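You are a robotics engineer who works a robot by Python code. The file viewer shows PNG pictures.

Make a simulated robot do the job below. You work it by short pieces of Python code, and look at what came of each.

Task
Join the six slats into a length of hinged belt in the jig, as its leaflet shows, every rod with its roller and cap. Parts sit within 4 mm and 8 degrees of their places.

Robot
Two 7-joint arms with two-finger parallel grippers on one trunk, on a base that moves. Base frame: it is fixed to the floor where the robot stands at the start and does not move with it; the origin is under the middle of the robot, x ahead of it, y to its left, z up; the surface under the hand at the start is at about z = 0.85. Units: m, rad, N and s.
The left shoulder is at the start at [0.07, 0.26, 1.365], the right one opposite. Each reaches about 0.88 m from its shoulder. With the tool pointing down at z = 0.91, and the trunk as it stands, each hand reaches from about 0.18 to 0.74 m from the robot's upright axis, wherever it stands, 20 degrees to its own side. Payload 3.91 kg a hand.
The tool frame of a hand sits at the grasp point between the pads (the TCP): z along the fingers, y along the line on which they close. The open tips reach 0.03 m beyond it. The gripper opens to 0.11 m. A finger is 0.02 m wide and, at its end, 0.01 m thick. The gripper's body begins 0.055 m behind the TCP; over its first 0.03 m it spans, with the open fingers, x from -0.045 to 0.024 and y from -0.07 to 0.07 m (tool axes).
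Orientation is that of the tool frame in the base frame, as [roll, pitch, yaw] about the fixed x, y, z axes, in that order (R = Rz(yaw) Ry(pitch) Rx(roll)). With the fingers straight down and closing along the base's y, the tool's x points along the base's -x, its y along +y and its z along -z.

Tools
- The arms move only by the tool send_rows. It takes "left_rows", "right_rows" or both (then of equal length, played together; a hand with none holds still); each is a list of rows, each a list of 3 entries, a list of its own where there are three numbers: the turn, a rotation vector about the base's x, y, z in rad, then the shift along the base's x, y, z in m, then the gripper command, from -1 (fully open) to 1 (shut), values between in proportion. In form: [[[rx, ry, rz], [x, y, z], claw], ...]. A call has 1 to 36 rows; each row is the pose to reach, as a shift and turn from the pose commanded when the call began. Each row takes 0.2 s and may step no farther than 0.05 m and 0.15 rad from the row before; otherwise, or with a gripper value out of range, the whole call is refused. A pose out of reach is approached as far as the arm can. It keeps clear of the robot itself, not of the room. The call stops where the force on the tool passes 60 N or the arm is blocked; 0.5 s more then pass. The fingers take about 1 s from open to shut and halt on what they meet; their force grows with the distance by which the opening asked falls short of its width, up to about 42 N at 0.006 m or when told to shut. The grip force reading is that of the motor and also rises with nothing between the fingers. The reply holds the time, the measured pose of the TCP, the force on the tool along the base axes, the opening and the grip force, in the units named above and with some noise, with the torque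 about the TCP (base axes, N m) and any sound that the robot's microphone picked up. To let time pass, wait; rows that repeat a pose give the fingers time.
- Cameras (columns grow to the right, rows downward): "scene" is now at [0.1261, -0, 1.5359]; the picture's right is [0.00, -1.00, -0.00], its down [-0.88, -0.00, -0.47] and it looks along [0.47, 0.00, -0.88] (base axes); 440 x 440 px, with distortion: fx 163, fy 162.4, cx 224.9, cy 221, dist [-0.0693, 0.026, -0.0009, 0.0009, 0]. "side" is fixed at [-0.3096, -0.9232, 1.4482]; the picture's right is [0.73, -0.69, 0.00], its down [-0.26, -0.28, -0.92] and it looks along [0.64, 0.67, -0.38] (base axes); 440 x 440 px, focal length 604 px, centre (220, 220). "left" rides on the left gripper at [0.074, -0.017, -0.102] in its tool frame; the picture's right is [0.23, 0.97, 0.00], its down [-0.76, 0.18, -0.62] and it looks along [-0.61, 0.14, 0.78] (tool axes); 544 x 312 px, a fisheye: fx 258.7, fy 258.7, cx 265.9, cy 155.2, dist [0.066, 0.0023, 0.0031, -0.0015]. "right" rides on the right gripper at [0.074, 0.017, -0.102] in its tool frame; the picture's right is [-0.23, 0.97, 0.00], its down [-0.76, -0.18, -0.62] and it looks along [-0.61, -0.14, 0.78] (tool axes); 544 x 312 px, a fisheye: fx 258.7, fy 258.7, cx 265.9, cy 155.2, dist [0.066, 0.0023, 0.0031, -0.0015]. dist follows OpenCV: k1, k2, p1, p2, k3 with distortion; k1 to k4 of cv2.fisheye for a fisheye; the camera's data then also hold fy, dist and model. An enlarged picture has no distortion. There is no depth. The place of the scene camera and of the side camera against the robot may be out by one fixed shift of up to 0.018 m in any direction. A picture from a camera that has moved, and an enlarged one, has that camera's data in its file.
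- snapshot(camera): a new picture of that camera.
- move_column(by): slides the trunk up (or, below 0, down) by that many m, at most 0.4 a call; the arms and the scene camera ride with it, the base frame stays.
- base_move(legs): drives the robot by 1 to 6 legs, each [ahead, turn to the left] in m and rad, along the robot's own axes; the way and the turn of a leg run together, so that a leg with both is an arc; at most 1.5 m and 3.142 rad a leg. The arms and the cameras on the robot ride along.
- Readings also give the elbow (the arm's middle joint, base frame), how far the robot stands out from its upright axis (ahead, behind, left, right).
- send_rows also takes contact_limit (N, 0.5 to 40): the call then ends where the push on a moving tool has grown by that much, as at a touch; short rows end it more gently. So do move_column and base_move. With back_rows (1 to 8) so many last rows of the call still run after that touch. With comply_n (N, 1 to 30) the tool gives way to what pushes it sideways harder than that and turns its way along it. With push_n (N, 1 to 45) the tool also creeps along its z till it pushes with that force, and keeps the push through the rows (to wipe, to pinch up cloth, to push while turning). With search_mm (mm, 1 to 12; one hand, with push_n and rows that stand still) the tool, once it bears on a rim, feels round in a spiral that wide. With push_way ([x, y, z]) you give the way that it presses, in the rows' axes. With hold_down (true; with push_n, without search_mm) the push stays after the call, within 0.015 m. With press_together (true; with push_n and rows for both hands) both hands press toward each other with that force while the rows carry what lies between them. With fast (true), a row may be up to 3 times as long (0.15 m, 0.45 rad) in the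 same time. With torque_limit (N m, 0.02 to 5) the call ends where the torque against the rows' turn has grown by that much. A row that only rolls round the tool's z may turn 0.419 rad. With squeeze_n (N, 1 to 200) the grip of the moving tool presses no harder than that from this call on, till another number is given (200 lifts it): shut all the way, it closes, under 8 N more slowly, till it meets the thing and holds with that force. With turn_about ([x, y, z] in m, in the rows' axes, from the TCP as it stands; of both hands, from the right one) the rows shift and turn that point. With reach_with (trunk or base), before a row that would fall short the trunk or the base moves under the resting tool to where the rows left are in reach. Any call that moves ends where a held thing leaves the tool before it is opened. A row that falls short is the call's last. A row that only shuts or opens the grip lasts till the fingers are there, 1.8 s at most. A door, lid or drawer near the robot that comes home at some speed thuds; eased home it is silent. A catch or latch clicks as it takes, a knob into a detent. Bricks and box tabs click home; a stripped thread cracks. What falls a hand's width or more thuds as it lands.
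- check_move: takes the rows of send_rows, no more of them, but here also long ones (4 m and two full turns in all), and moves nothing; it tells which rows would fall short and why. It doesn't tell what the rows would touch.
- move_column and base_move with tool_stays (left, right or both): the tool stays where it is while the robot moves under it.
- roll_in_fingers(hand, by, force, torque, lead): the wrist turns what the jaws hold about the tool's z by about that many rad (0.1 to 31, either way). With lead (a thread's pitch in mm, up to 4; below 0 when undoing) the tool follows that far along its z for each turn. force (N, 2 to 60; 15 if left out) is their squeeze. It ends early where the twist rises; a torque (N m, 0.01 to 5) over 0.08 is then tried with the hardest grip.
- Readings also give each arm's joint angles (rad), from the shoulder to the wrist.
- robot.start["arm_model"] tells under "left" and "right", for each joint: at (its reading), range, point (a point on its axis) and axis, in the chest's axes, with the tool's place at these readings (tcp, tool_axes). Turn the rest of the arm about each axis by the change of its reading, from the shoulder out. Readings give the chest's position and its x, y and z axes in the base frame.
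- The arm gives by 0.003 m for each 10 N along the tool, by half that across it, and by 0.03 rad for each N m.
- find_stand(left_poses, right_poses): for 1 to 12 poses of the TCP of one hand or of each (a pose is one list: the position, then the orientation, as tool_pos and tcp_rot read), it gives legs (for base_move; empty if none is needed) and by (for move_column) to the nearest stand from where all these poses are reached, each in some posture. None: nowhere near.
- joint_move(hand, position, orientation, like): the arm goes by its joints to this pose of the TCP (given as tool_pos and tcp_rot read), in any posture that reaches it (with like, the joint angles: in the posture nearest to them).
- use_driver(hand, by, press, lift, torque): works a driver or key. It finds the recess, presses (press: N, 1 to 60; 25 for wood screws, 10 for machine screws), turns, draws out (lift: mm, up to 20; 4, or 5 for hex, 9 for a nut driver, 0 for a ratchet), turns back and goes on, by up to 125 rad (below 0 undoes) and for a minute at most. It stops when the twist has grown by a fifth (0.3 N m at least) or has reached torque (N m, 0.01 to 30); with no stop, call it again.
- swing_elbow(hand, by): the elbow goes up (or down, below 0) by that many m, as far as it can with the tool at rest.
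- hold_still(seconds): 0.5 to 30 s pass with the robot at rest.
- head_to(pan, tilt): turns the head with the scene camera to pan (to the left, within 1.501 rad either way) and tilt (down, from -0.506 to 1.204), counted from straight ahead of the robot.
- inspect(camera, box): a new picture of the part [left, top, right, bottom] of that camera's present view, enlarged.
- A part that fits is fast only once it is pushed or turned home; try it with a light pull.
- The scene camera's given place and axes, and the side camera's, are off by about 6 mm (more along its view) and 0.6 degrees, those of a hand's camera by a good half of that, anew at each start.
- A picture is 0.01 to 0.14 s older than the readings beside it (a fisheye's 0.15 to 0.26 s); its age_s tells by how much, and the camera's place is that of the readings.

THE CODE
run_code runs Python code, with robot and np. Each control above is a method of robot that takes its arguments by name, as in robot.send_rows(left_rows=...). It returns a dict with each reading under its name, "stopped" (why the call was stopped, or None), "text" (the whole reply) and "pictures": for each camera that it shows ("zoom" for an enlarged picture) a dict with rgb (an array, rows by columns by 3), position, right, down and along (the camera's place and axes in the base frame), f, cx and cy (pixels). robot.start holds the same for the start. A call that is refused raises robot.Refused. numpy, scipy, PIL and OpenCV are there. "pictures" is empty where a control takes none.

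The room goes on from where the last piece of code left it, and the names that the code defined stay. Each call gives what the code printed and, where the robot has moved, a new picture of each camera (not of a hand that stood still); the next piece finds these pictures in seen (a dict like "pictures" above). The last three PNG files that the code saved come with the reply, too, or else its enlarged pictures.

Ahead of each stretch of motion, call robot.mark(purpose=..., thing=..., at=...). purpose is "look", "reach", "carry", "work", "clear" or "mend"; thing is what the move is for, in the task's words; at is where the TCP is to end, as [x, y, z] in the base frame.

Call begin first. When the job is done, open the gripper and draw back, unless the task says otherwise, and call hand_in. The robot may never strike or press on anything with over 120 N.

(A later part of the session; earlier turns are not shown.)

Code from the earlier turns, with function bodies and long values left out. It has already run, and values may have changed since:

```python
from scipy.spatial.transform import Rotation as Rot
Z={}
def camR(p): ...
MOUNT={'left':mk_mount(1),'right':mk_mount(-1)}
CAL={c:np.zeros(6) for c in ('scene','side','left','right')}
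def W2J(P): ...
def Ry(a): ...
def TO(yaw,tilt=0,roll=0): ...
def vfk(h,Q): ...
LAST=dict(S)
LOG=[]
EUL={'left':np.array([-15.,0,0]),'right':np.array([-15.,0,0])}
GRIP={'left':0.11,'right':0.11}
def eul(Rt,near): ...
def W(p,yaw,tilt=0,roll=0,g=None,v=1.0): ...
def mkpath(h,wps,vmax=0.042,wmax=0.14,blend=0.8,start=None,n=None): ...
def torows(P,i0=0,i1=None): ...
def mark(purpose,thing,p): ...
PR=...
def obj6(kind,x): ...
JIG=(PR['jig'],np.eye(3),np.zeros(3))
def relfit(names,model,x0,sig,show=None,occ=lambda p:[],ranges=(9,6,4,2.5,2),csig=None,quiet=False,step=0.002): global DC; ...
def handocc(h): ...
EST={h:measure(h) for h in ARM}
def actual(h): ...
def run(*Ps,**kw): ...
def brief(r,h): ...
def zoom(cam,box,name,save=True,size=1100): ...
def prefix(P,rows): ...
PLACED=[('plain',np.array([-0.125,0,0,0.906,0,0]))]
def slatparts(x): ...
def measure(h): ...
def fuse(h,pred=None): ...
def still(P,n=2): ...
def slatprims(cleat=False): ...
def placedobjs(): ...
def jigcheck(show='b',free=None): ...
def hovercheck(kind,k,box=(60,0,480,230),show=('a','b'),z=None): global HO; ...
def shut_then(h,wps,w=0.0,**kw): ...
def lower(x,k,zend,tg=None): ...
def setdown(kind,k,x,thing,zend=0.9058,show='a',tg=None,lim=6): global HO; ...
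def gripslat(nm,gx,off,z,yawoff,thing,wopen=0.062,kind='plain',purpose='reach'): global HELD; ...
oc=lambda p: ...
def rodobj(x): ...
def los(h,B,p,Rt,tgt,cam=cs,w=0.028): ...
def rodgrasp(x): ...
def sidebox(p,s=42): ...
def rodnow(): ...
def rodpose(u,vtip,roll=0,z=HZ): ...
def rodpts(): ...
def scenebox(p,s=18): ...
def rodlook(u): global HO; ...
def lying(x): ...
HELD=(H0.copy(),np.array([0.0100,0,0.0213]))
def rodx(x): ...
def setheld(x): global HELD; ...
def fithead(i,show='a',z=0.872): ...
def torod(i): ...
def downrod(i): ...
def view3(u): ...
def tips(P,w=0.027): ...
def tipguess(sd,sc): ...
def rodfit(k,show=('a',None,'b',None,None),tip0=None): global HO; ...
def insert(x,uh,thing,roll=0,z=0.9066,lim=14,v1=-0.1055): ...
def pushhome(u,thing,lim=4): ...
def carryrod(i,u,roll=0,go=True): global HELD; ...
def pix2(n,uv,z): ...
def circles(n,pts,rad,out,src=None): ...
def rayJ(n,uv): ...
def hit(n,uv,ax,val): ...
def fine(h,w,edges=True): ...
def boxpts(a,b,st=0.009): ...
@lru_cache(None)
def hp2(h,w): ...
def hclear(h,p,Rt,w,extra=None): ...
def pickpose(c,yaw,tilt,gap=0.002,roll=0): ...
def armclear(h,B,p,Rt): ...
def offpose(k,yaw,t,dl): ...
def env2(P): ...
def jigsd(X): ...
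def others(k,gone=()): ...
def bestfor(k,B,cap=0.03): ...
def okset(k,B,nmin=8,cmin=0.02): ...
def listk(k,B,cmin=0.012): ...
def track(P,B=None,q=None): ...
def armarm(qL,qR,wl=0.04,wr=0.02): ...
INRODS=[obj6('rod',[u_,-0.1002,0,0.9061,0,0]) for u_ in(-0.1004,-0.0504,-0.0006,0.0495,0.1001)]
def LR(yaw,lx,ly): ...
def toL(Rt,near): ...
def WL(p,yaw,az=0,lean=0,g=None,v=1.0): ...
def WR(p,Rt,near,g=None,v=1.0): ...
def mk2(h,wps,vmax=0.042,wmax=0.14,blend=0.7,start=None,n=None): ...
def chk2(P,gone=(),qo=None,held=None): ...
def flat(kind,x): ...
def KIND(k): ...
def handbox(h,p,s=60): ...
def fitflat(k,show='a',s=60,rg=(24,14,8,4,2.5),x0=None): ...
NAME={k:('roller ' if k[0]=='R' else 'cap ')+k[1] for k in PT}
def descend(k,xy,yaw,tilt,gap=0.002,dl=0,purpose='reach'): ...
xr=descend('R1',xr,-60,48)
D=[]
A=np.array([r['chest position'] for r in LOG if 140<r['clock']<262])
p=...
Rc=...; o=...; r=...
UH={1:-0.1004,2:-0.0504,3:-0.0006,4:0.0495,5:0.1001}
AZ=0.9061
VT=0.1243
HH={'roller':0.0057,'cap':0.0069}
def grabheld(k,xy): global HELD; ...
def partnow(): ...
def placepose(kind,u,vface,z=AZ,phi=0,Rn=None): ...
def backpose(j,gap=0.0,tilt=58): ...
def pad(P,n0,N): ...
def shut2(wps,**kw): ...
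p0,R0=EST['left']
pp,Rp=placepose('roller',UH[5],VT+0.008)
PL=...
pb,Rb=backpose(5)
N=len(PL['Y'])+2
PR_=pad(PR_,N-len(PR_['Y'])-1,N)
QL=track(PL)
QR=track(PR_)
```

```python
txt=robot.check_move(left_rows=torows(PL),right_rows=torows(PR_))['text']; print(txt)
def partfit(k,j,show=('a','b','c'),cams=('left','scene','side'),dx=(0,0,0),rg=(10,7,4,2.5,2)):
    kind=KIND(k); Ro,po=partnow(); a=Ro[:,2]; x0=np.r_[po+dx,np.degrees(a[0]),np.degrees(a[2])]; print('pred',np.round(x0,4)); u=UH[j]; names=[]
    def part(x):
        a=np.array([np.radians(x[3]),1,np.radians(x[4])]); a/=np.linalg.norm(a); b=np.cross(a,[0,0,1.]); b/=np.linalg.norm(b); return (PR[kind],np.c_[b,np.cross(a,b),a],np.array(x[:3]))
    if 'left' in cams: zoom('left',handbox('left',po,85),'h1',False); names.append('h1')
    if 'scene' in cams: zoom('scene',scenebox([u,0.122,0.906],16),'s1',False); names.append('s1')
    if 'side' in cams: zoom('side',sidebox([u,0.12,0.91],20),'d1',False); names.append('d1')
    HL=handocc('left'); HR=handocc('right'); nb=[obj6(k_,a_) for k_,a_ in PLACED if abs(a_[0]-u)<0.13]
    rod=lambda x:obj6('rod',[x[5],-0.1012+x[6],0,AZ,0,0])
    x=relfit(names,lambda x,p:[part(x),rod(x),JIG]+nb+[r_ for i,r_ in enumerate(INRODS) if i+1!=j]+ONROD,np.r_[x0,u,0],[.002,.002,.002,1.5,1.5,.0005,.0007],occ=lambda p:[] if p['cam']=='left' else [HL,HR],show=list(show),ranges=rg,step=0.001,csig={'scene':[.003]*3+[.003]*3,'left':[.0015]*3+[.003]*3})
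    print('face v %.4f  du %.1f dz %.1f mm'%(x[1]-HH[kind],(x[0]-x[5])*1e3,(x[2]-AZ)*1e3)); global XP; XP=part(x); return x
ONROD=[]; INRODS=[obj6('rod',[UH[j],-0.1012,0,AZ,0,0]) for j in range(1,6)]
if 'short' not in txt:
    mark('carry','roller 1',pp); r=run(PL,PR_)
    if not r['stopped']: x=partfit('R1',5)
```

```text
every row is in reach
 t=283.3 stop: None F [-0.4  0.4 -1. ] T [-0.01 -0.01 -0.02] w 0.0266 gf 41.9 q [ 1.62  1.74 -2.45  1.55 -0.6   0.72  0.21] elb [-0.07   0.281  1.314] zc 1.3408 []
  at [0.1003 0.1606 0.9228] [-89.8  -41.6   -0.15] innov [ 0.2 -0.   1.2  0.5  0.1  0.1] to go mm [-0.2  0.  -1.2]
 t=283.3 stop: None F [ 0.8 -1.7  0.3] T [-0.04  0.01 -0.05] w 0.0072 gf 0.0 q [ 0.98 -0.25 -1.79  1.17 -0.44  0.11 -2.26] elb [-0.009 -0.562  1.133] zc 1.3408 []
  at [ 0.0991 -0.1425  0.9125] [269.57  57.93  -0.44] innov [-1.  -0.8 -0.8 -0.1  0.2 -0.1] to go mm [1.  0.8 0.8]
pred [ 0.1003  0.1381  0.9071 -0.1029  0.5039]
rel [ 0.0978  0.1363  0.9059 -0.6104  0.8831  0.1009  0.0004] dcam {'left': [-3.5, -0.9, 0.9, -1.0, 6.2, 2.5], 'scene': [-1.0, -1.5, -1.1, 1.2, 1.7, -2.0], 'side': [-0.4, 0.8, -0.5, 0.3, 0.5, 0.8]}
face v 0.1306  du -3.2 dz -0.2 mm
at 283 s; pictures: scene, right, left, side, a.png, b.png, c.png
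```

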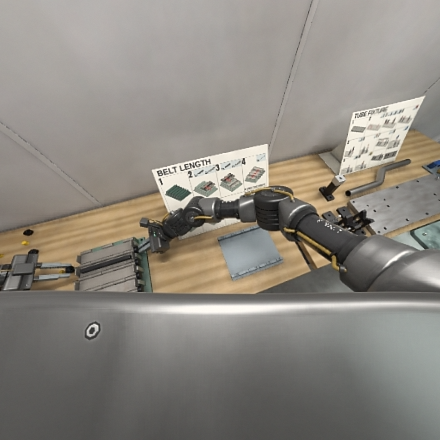

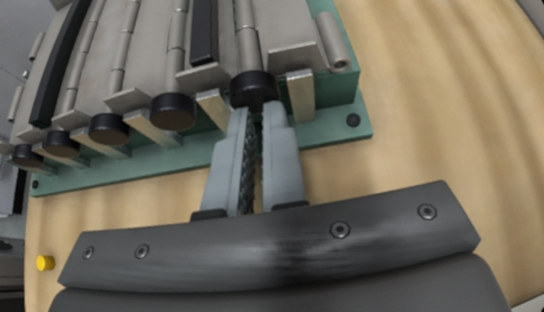

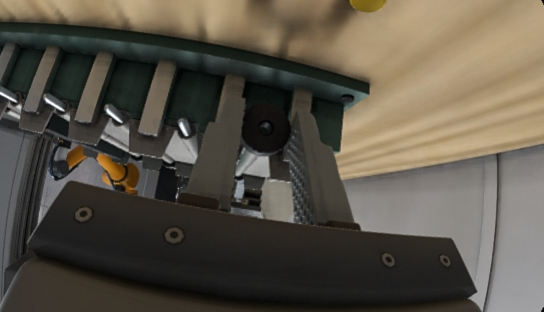

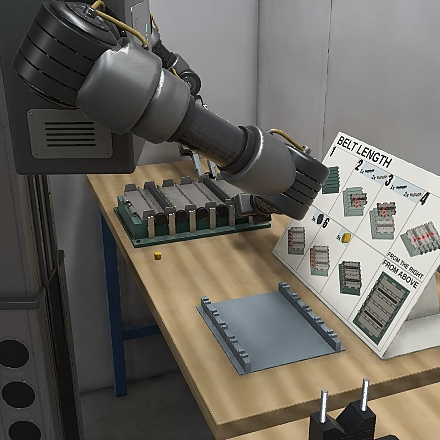

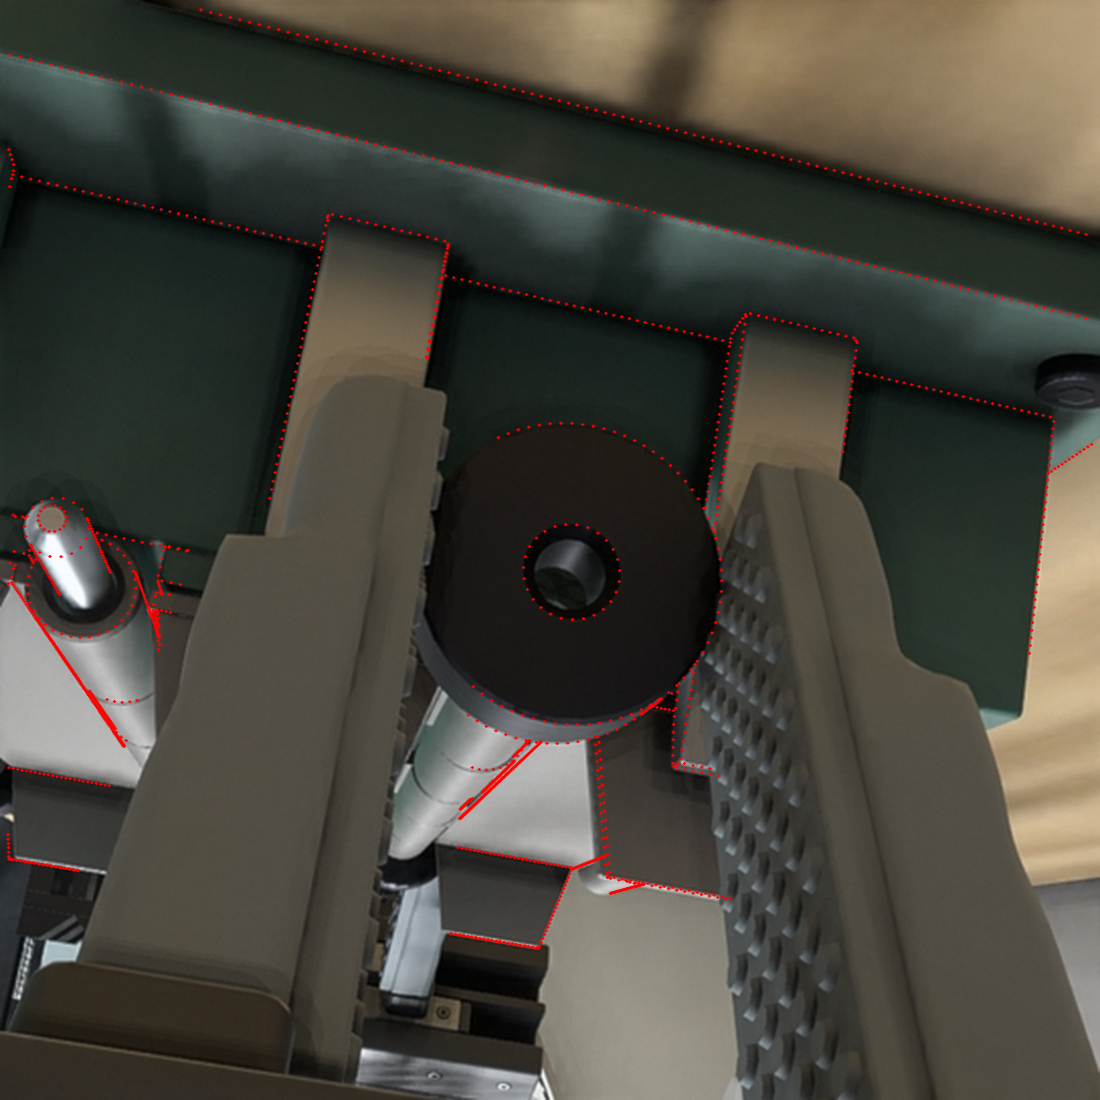

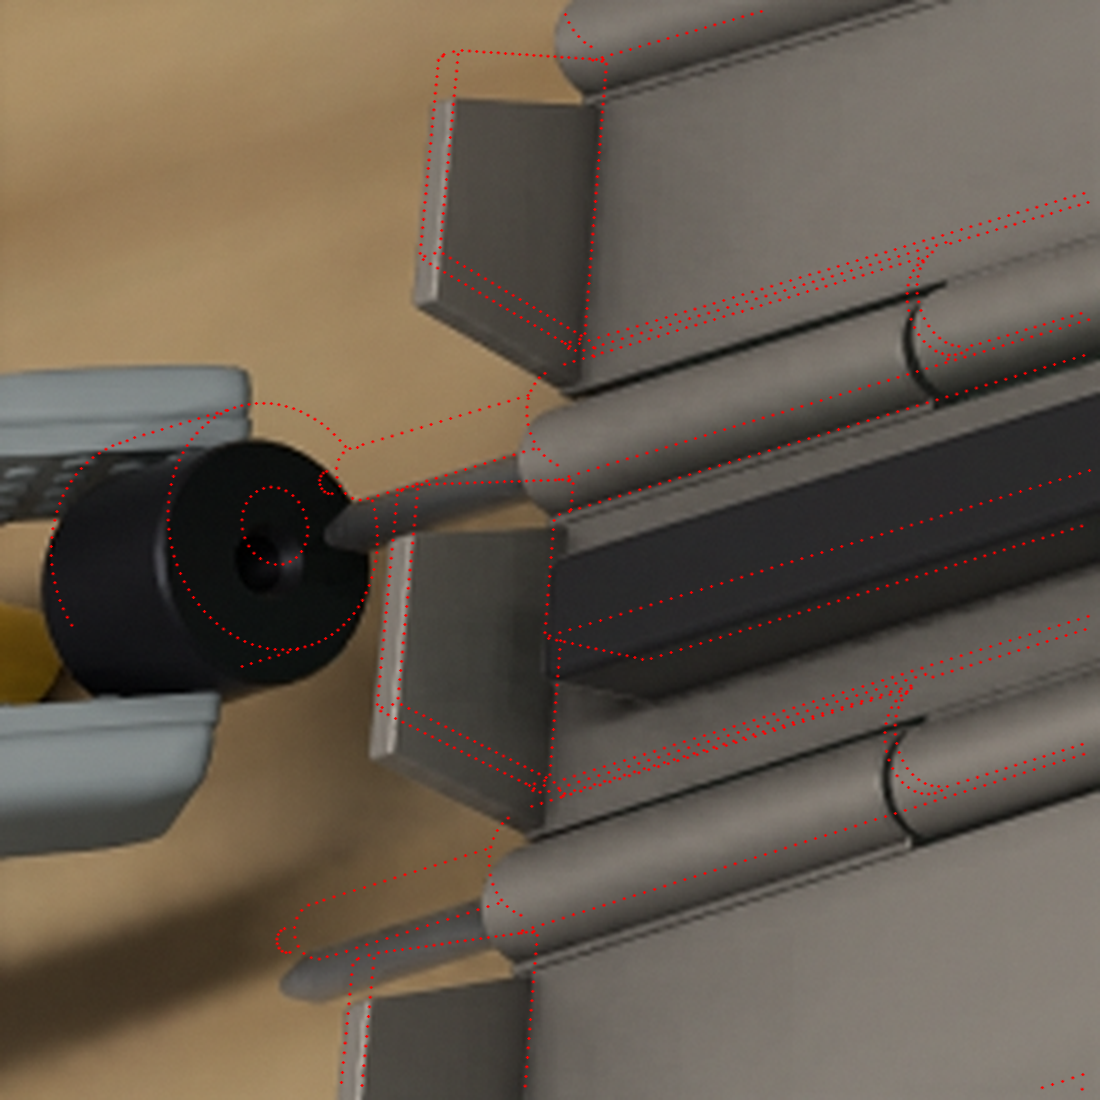

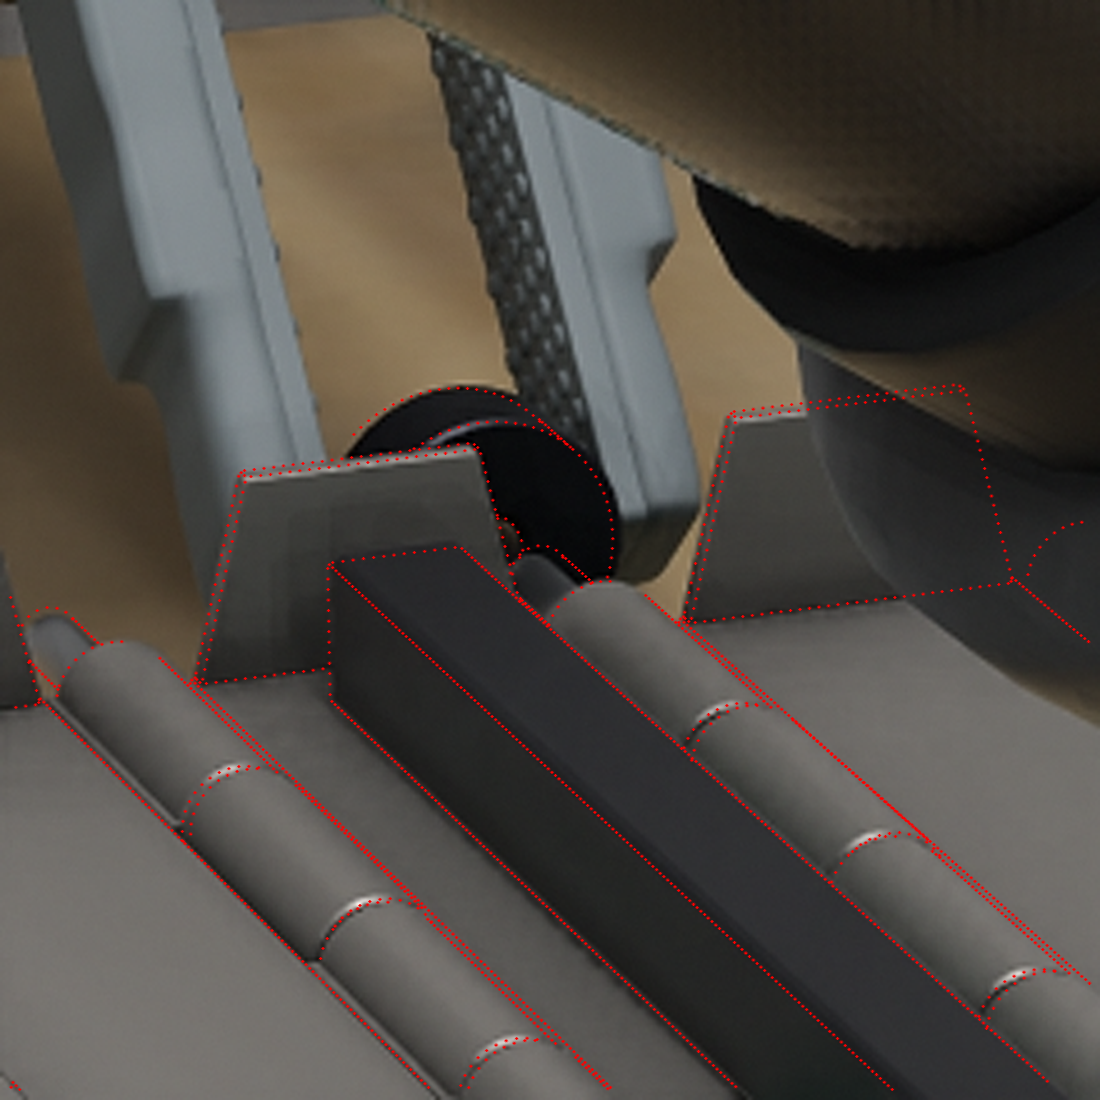

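```python
zoom('scene',scenebox([0.06,0.02,0.906],45),'sc',False); HL=handocc('left'); HR=handocc('right')
xx=relfit(['sc'],lambda x,p:placedobjs()+[JIG]+INRODS,[0.],[1.],occ=lambda p:[HL,HR],show=['a'],ranges=(16,12,8,5,3,2),csig={'scene':[.006]*3+[.004]*3})
```

```text
rel [0.] dcam {'scene': [0.4, -3.8, 2.8, 1.6, -2.2, 1.2]}
at 283 s; pictures: a.png
```

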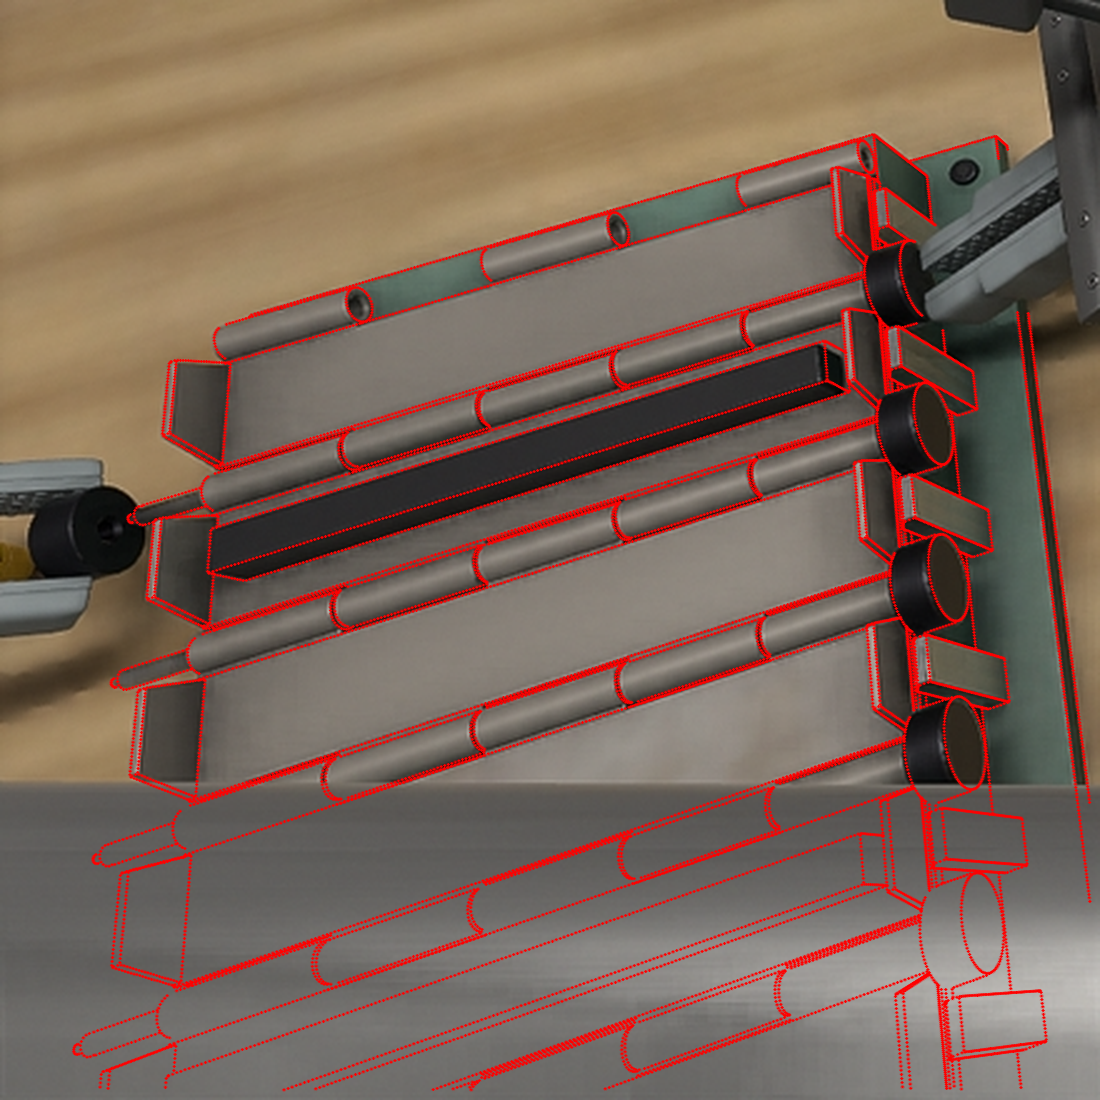

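```python
CAL['scene']=CAL['scene']+DC['scene']
x1=partfit('R1',5,cams=('left',),show=(None,))
x2=partfit('R1',5,cams=('scene','side'),show=('b','c'),dx=(-0.002,-0.001,-0.001))
x=partfit('R1',5,dx=(-0.002,-0.001,-0.001),show=(None,'a',None))
```

```text
pred [ 0.1003  0.1381  0.9071 -0.1029  0.5039]
rel [ 0.0978  0.1362  0.9059 -0.6641  0.9421  0.1001 -0.    ] dcam {'left': [-3.5, -0.9, 0.9, -1.0, 6.3, 2.5]}
face v 0.1305  du -2.3 dz -0.2 mm
pred [ 0.0983  0.1371  0.9061 -0.1029  0.5039]
rel [ 0.0992  0.1373  0.9055 -0.1944  2.5358  0.0996 -0.0005] dcam {'scene': [0.5, -1.7, -3.3, -0.2, 2.3, -1.4], 'side': [-0.7, 1.0, -0.7, 0.4, 0.7, 0.8]}
face v 0.1316  du -0.4 dz -0.6 mm
pred [ 0.0983  0.1371  0.9061 -0.1029  0.5039]
rel [ 0.098   0.1363  0.9059 -1.6388  1.034   0.0994 -0.0006] dcam {'left': [-3.4, -0.8, 0.9, -0.7, 5.8, 2.2], 'scene': [-1.4, -2.5, -1.5, -1.0, 2.3, -3.3], 'side': [-0.2, 0.7, -0.4, 0.3, 0.3, 0.6]}
face v 0.1306  du -1.4 dz -0.2 mm
at 283 s; pictures: b.png, c.png, a.png
```

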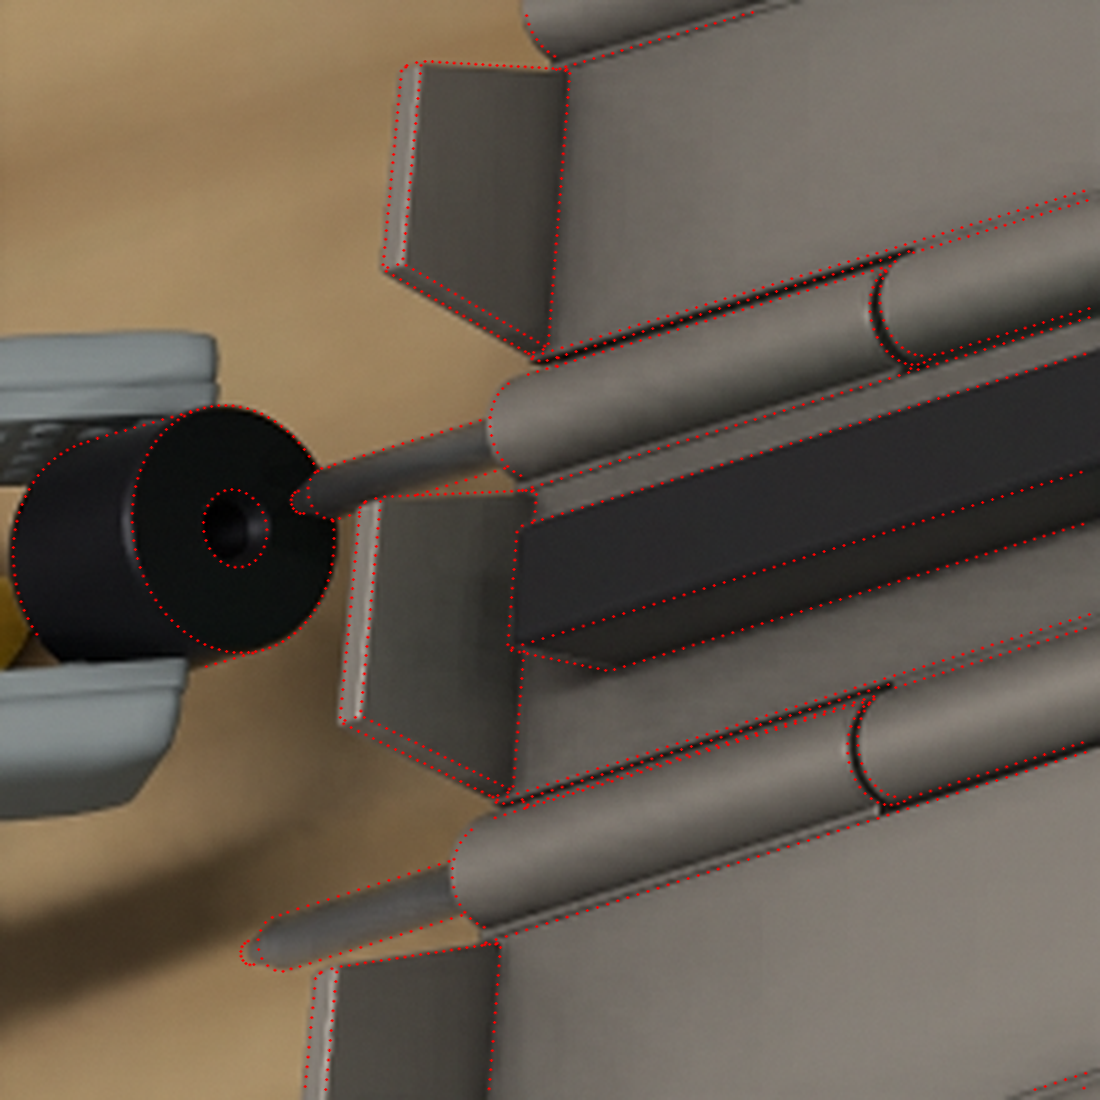

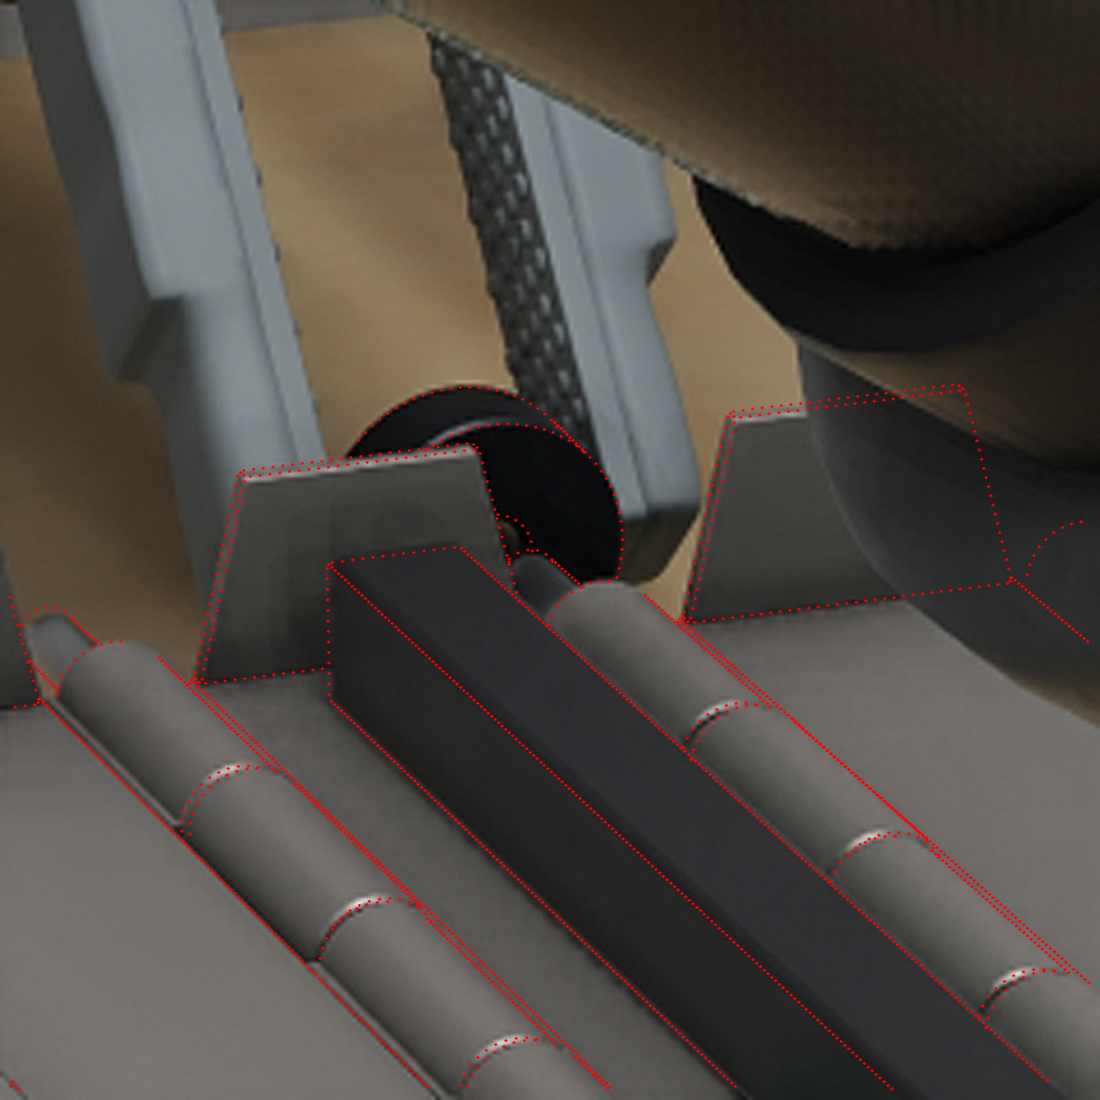

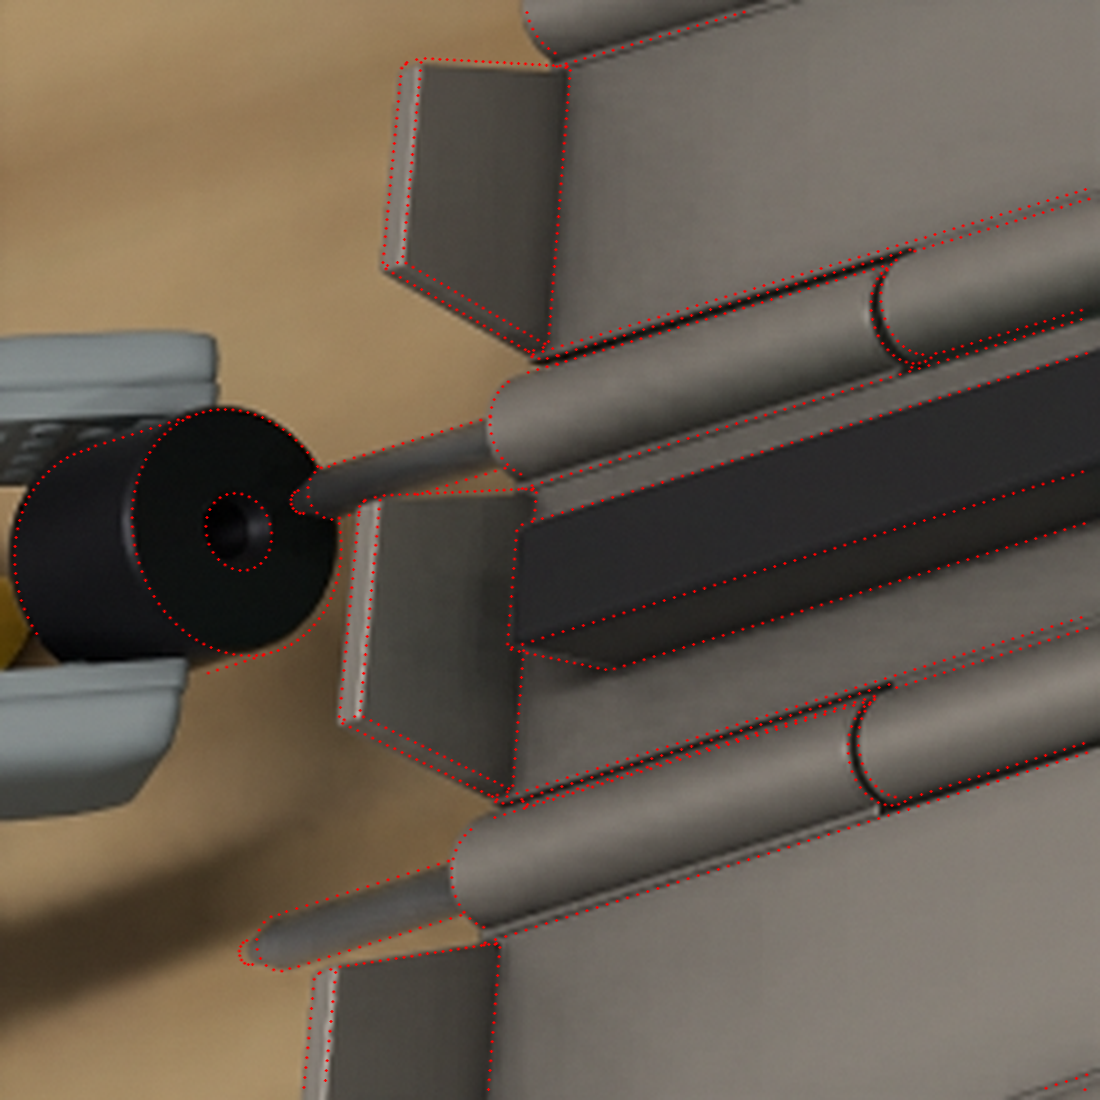

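```python
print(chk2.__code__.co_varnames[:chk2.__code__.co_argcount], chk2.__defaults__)
x=partfit('R1',5)
```

```text
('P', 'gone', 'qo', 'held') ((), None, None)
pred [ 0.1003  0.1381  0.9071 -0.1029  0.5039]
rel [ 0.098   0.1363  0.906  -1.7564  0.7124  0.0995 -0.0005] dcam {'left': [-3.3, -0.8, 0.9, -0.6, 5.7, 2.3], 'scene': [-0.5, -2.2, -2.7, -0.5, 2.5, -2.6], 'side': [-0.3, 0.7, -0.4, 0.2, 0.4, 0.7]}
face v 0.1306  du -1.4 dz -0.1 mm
at 283 s; pictures: a.png, b.png, c.png
```

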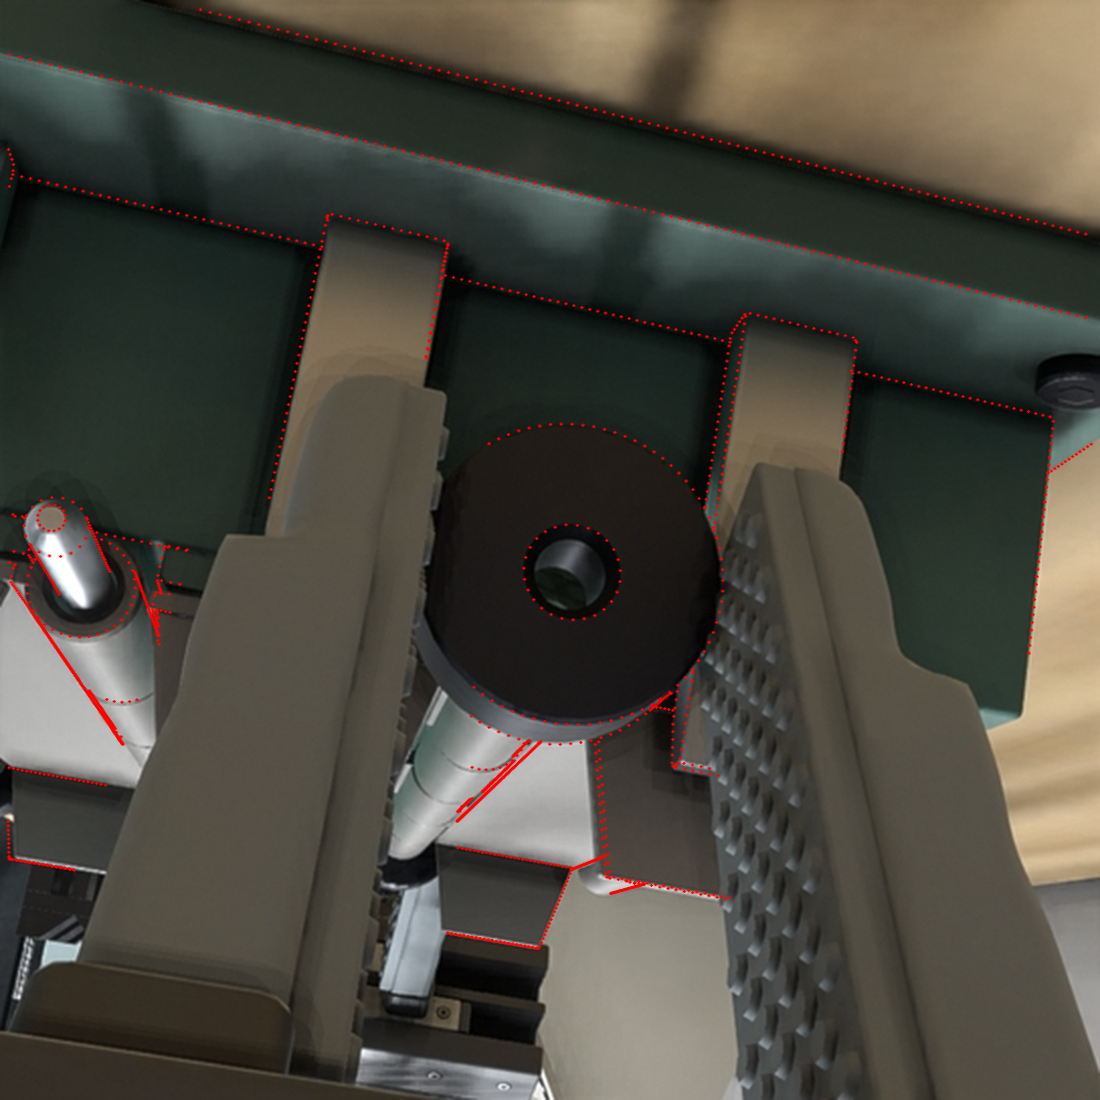

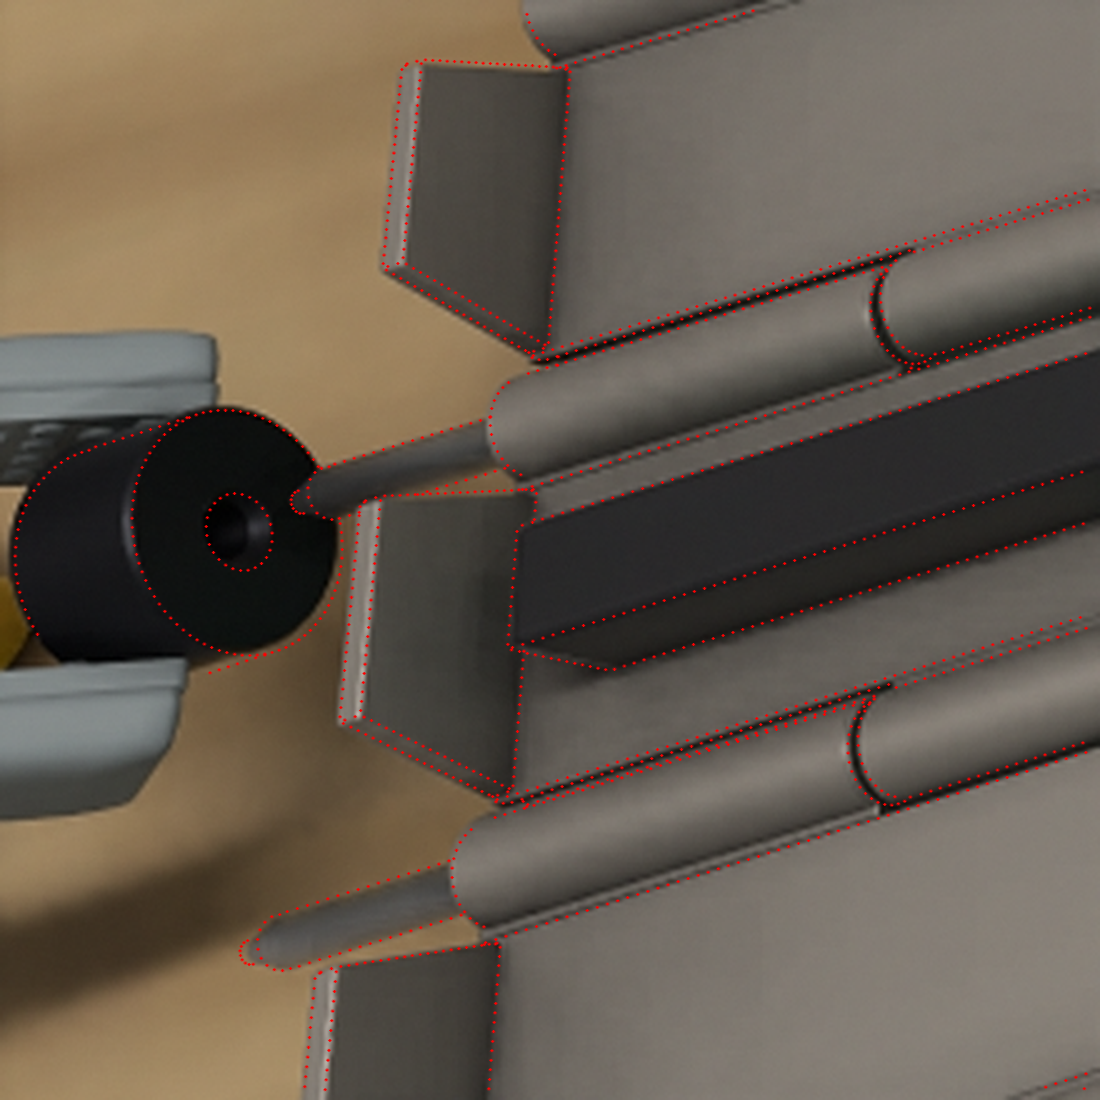

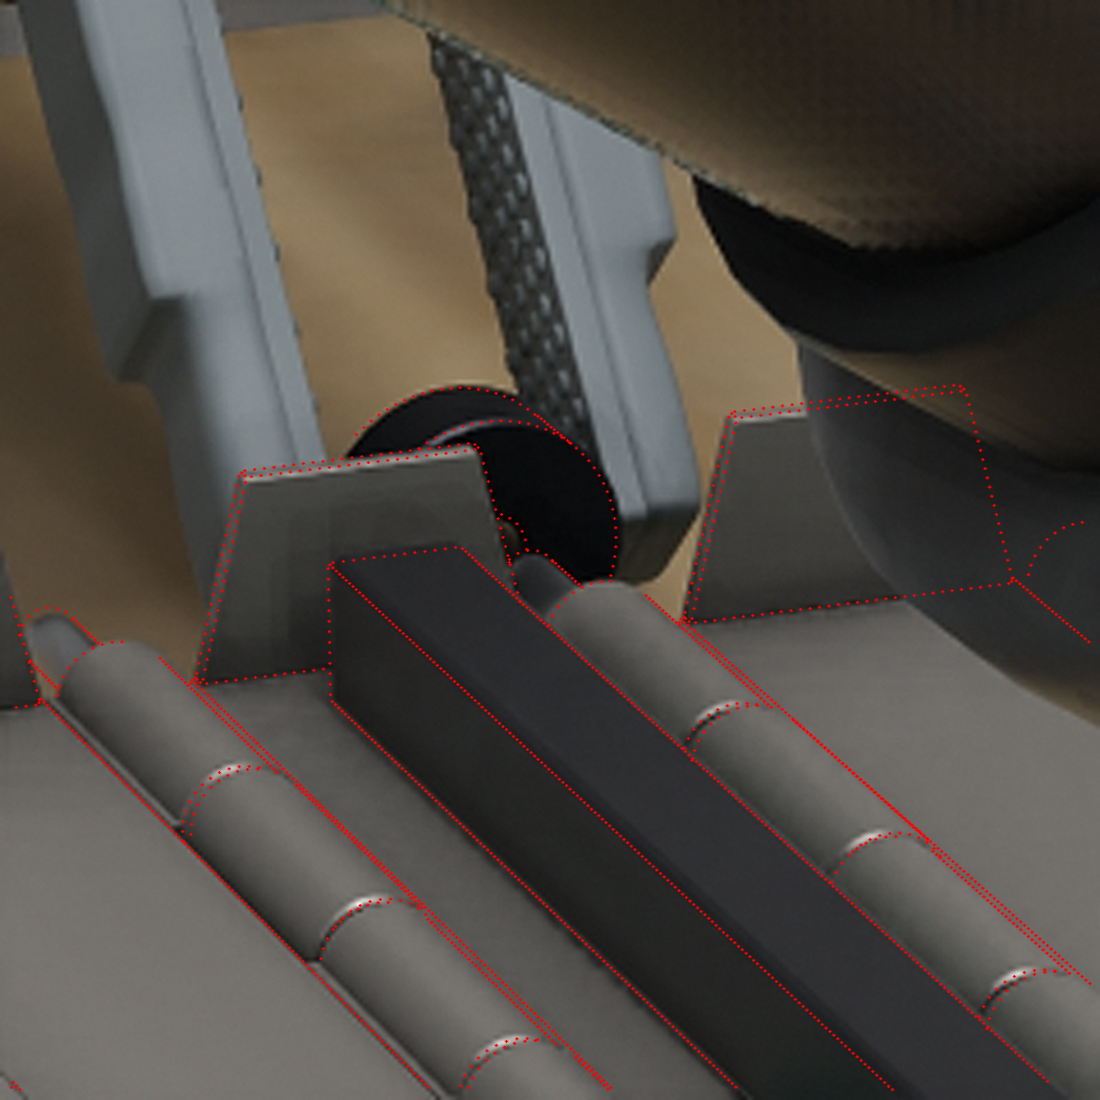

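```python
def slideon(k,d,first=0.004,lim=7,v=0.10):
    p0,R0=EST['left']; e=EUL['left'].copy(); d=np.array(d,float)
    p1=p0+[d[0],-first,d[2]]; p2=p0+d
    P=still(mkpath('left',[W(p1,*e,v=0.06),W(p2,*e,v=v)],blend=0.3),2); mark('carry',NAME[k],p2); return run(P,contact_limit=lim)
r=slideon('R1',[0.0013,-0.0200,0.0001]); print(r['text'])
x=partfit('R1',5,dx=(-0.002,-0.0015,-0.001))
```

```text
t=285.3 stop: None F [-0.4 -0.6 -1. ] T [ 0.01 -0.04  0.01] w 0.0266 gf 42.0 q [ 1.42  1.7  -2.33  1.62 -0.46  0.69  0.31] elb [-0.059  0.279  1.326] zc 1.3403 []
  at [0.1005 0.1402 0.9239] [-89.68 -41.94  -0.32] innov [-1.  -0.4  1.  -0.3  0.1  0. ] to go mm [ 1.   0.4 -1. ]
clock: 285.3
left_tool_pos: [0.7472, 0.2524, 0.9239]
left_tcp_rot: [-3.136, 0.732, 1.177]
left_contact_force: [-0.6, -0.4, -1.0]
left_mean force: [0.37, 0.1, -1.16]
left_wrist_torque: [-0.01, -0.04, 0.01]
left_grip_width: 0.0266
left_finger_force: 42.0
left_joint angles: [1.419, 1.703, -2.33, 1.621, -0.457, 0.688, 0.312]
left_elbow: [0.654, 0.4427, 1.3258]
right_tool_pos: [0.636, -0.0076, 0.9129]
right_tcp_rot: [-3.134, -1.011, 1.166]
right_contact_force: [0.0, -2.1, 1.1]
right_mean force: [-0.12, -1.2, 0.33]
right_wrist_torque: [0.03, -0.01, -0.03]
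right_grip_width: 0.0069
right_finger_force: 0.1
right_joint angles: [0.976, -0.248, -1.792, 1.162, -0.435, 0.11, -2.26]
right_elbow: [0.3765, -0.3498, 1.1335]
left joints allow a turn about the tool's z of: [3.316, -2.793]
trunk travel left (down, up): [-0.846, 0.094]
robot x, y, heading: [0.1985, -0.005, -0.743]
stands out: [0.457, 0.284, 0.738, 0.329]
chest position: [0.1962, -0.0039, 1.3403]
chest axes: [[0.7393, -0.6734, -0.0003], [0.6734, 0.7393, -0.0002], [0.0004, -0.0001, 1.0]]
head pan, tilt: [0.002, 1.079]
pred [ 0.0985  0.1161  0.9073 -0.1023  0.1597]
rel [ 0.0992  0.1146  0.9073 -1.3949  1.4396  0.0999  0.0001] dcam {'left': [-2.8, 0.4, 1.4, 4.1, 7.7, 3.9], 'scene': [-1.8, -1.5, -0.4, -1.0, 1.6, -2.2], 'side': [-0.4, 1.0, -0.0, 0.6, 0.2, 0.9]}
face v 0.1089  du -0.7 dz 1.2 mm
at 285 s; pictures: scene, left, side, a.png, b.png, c.png
```

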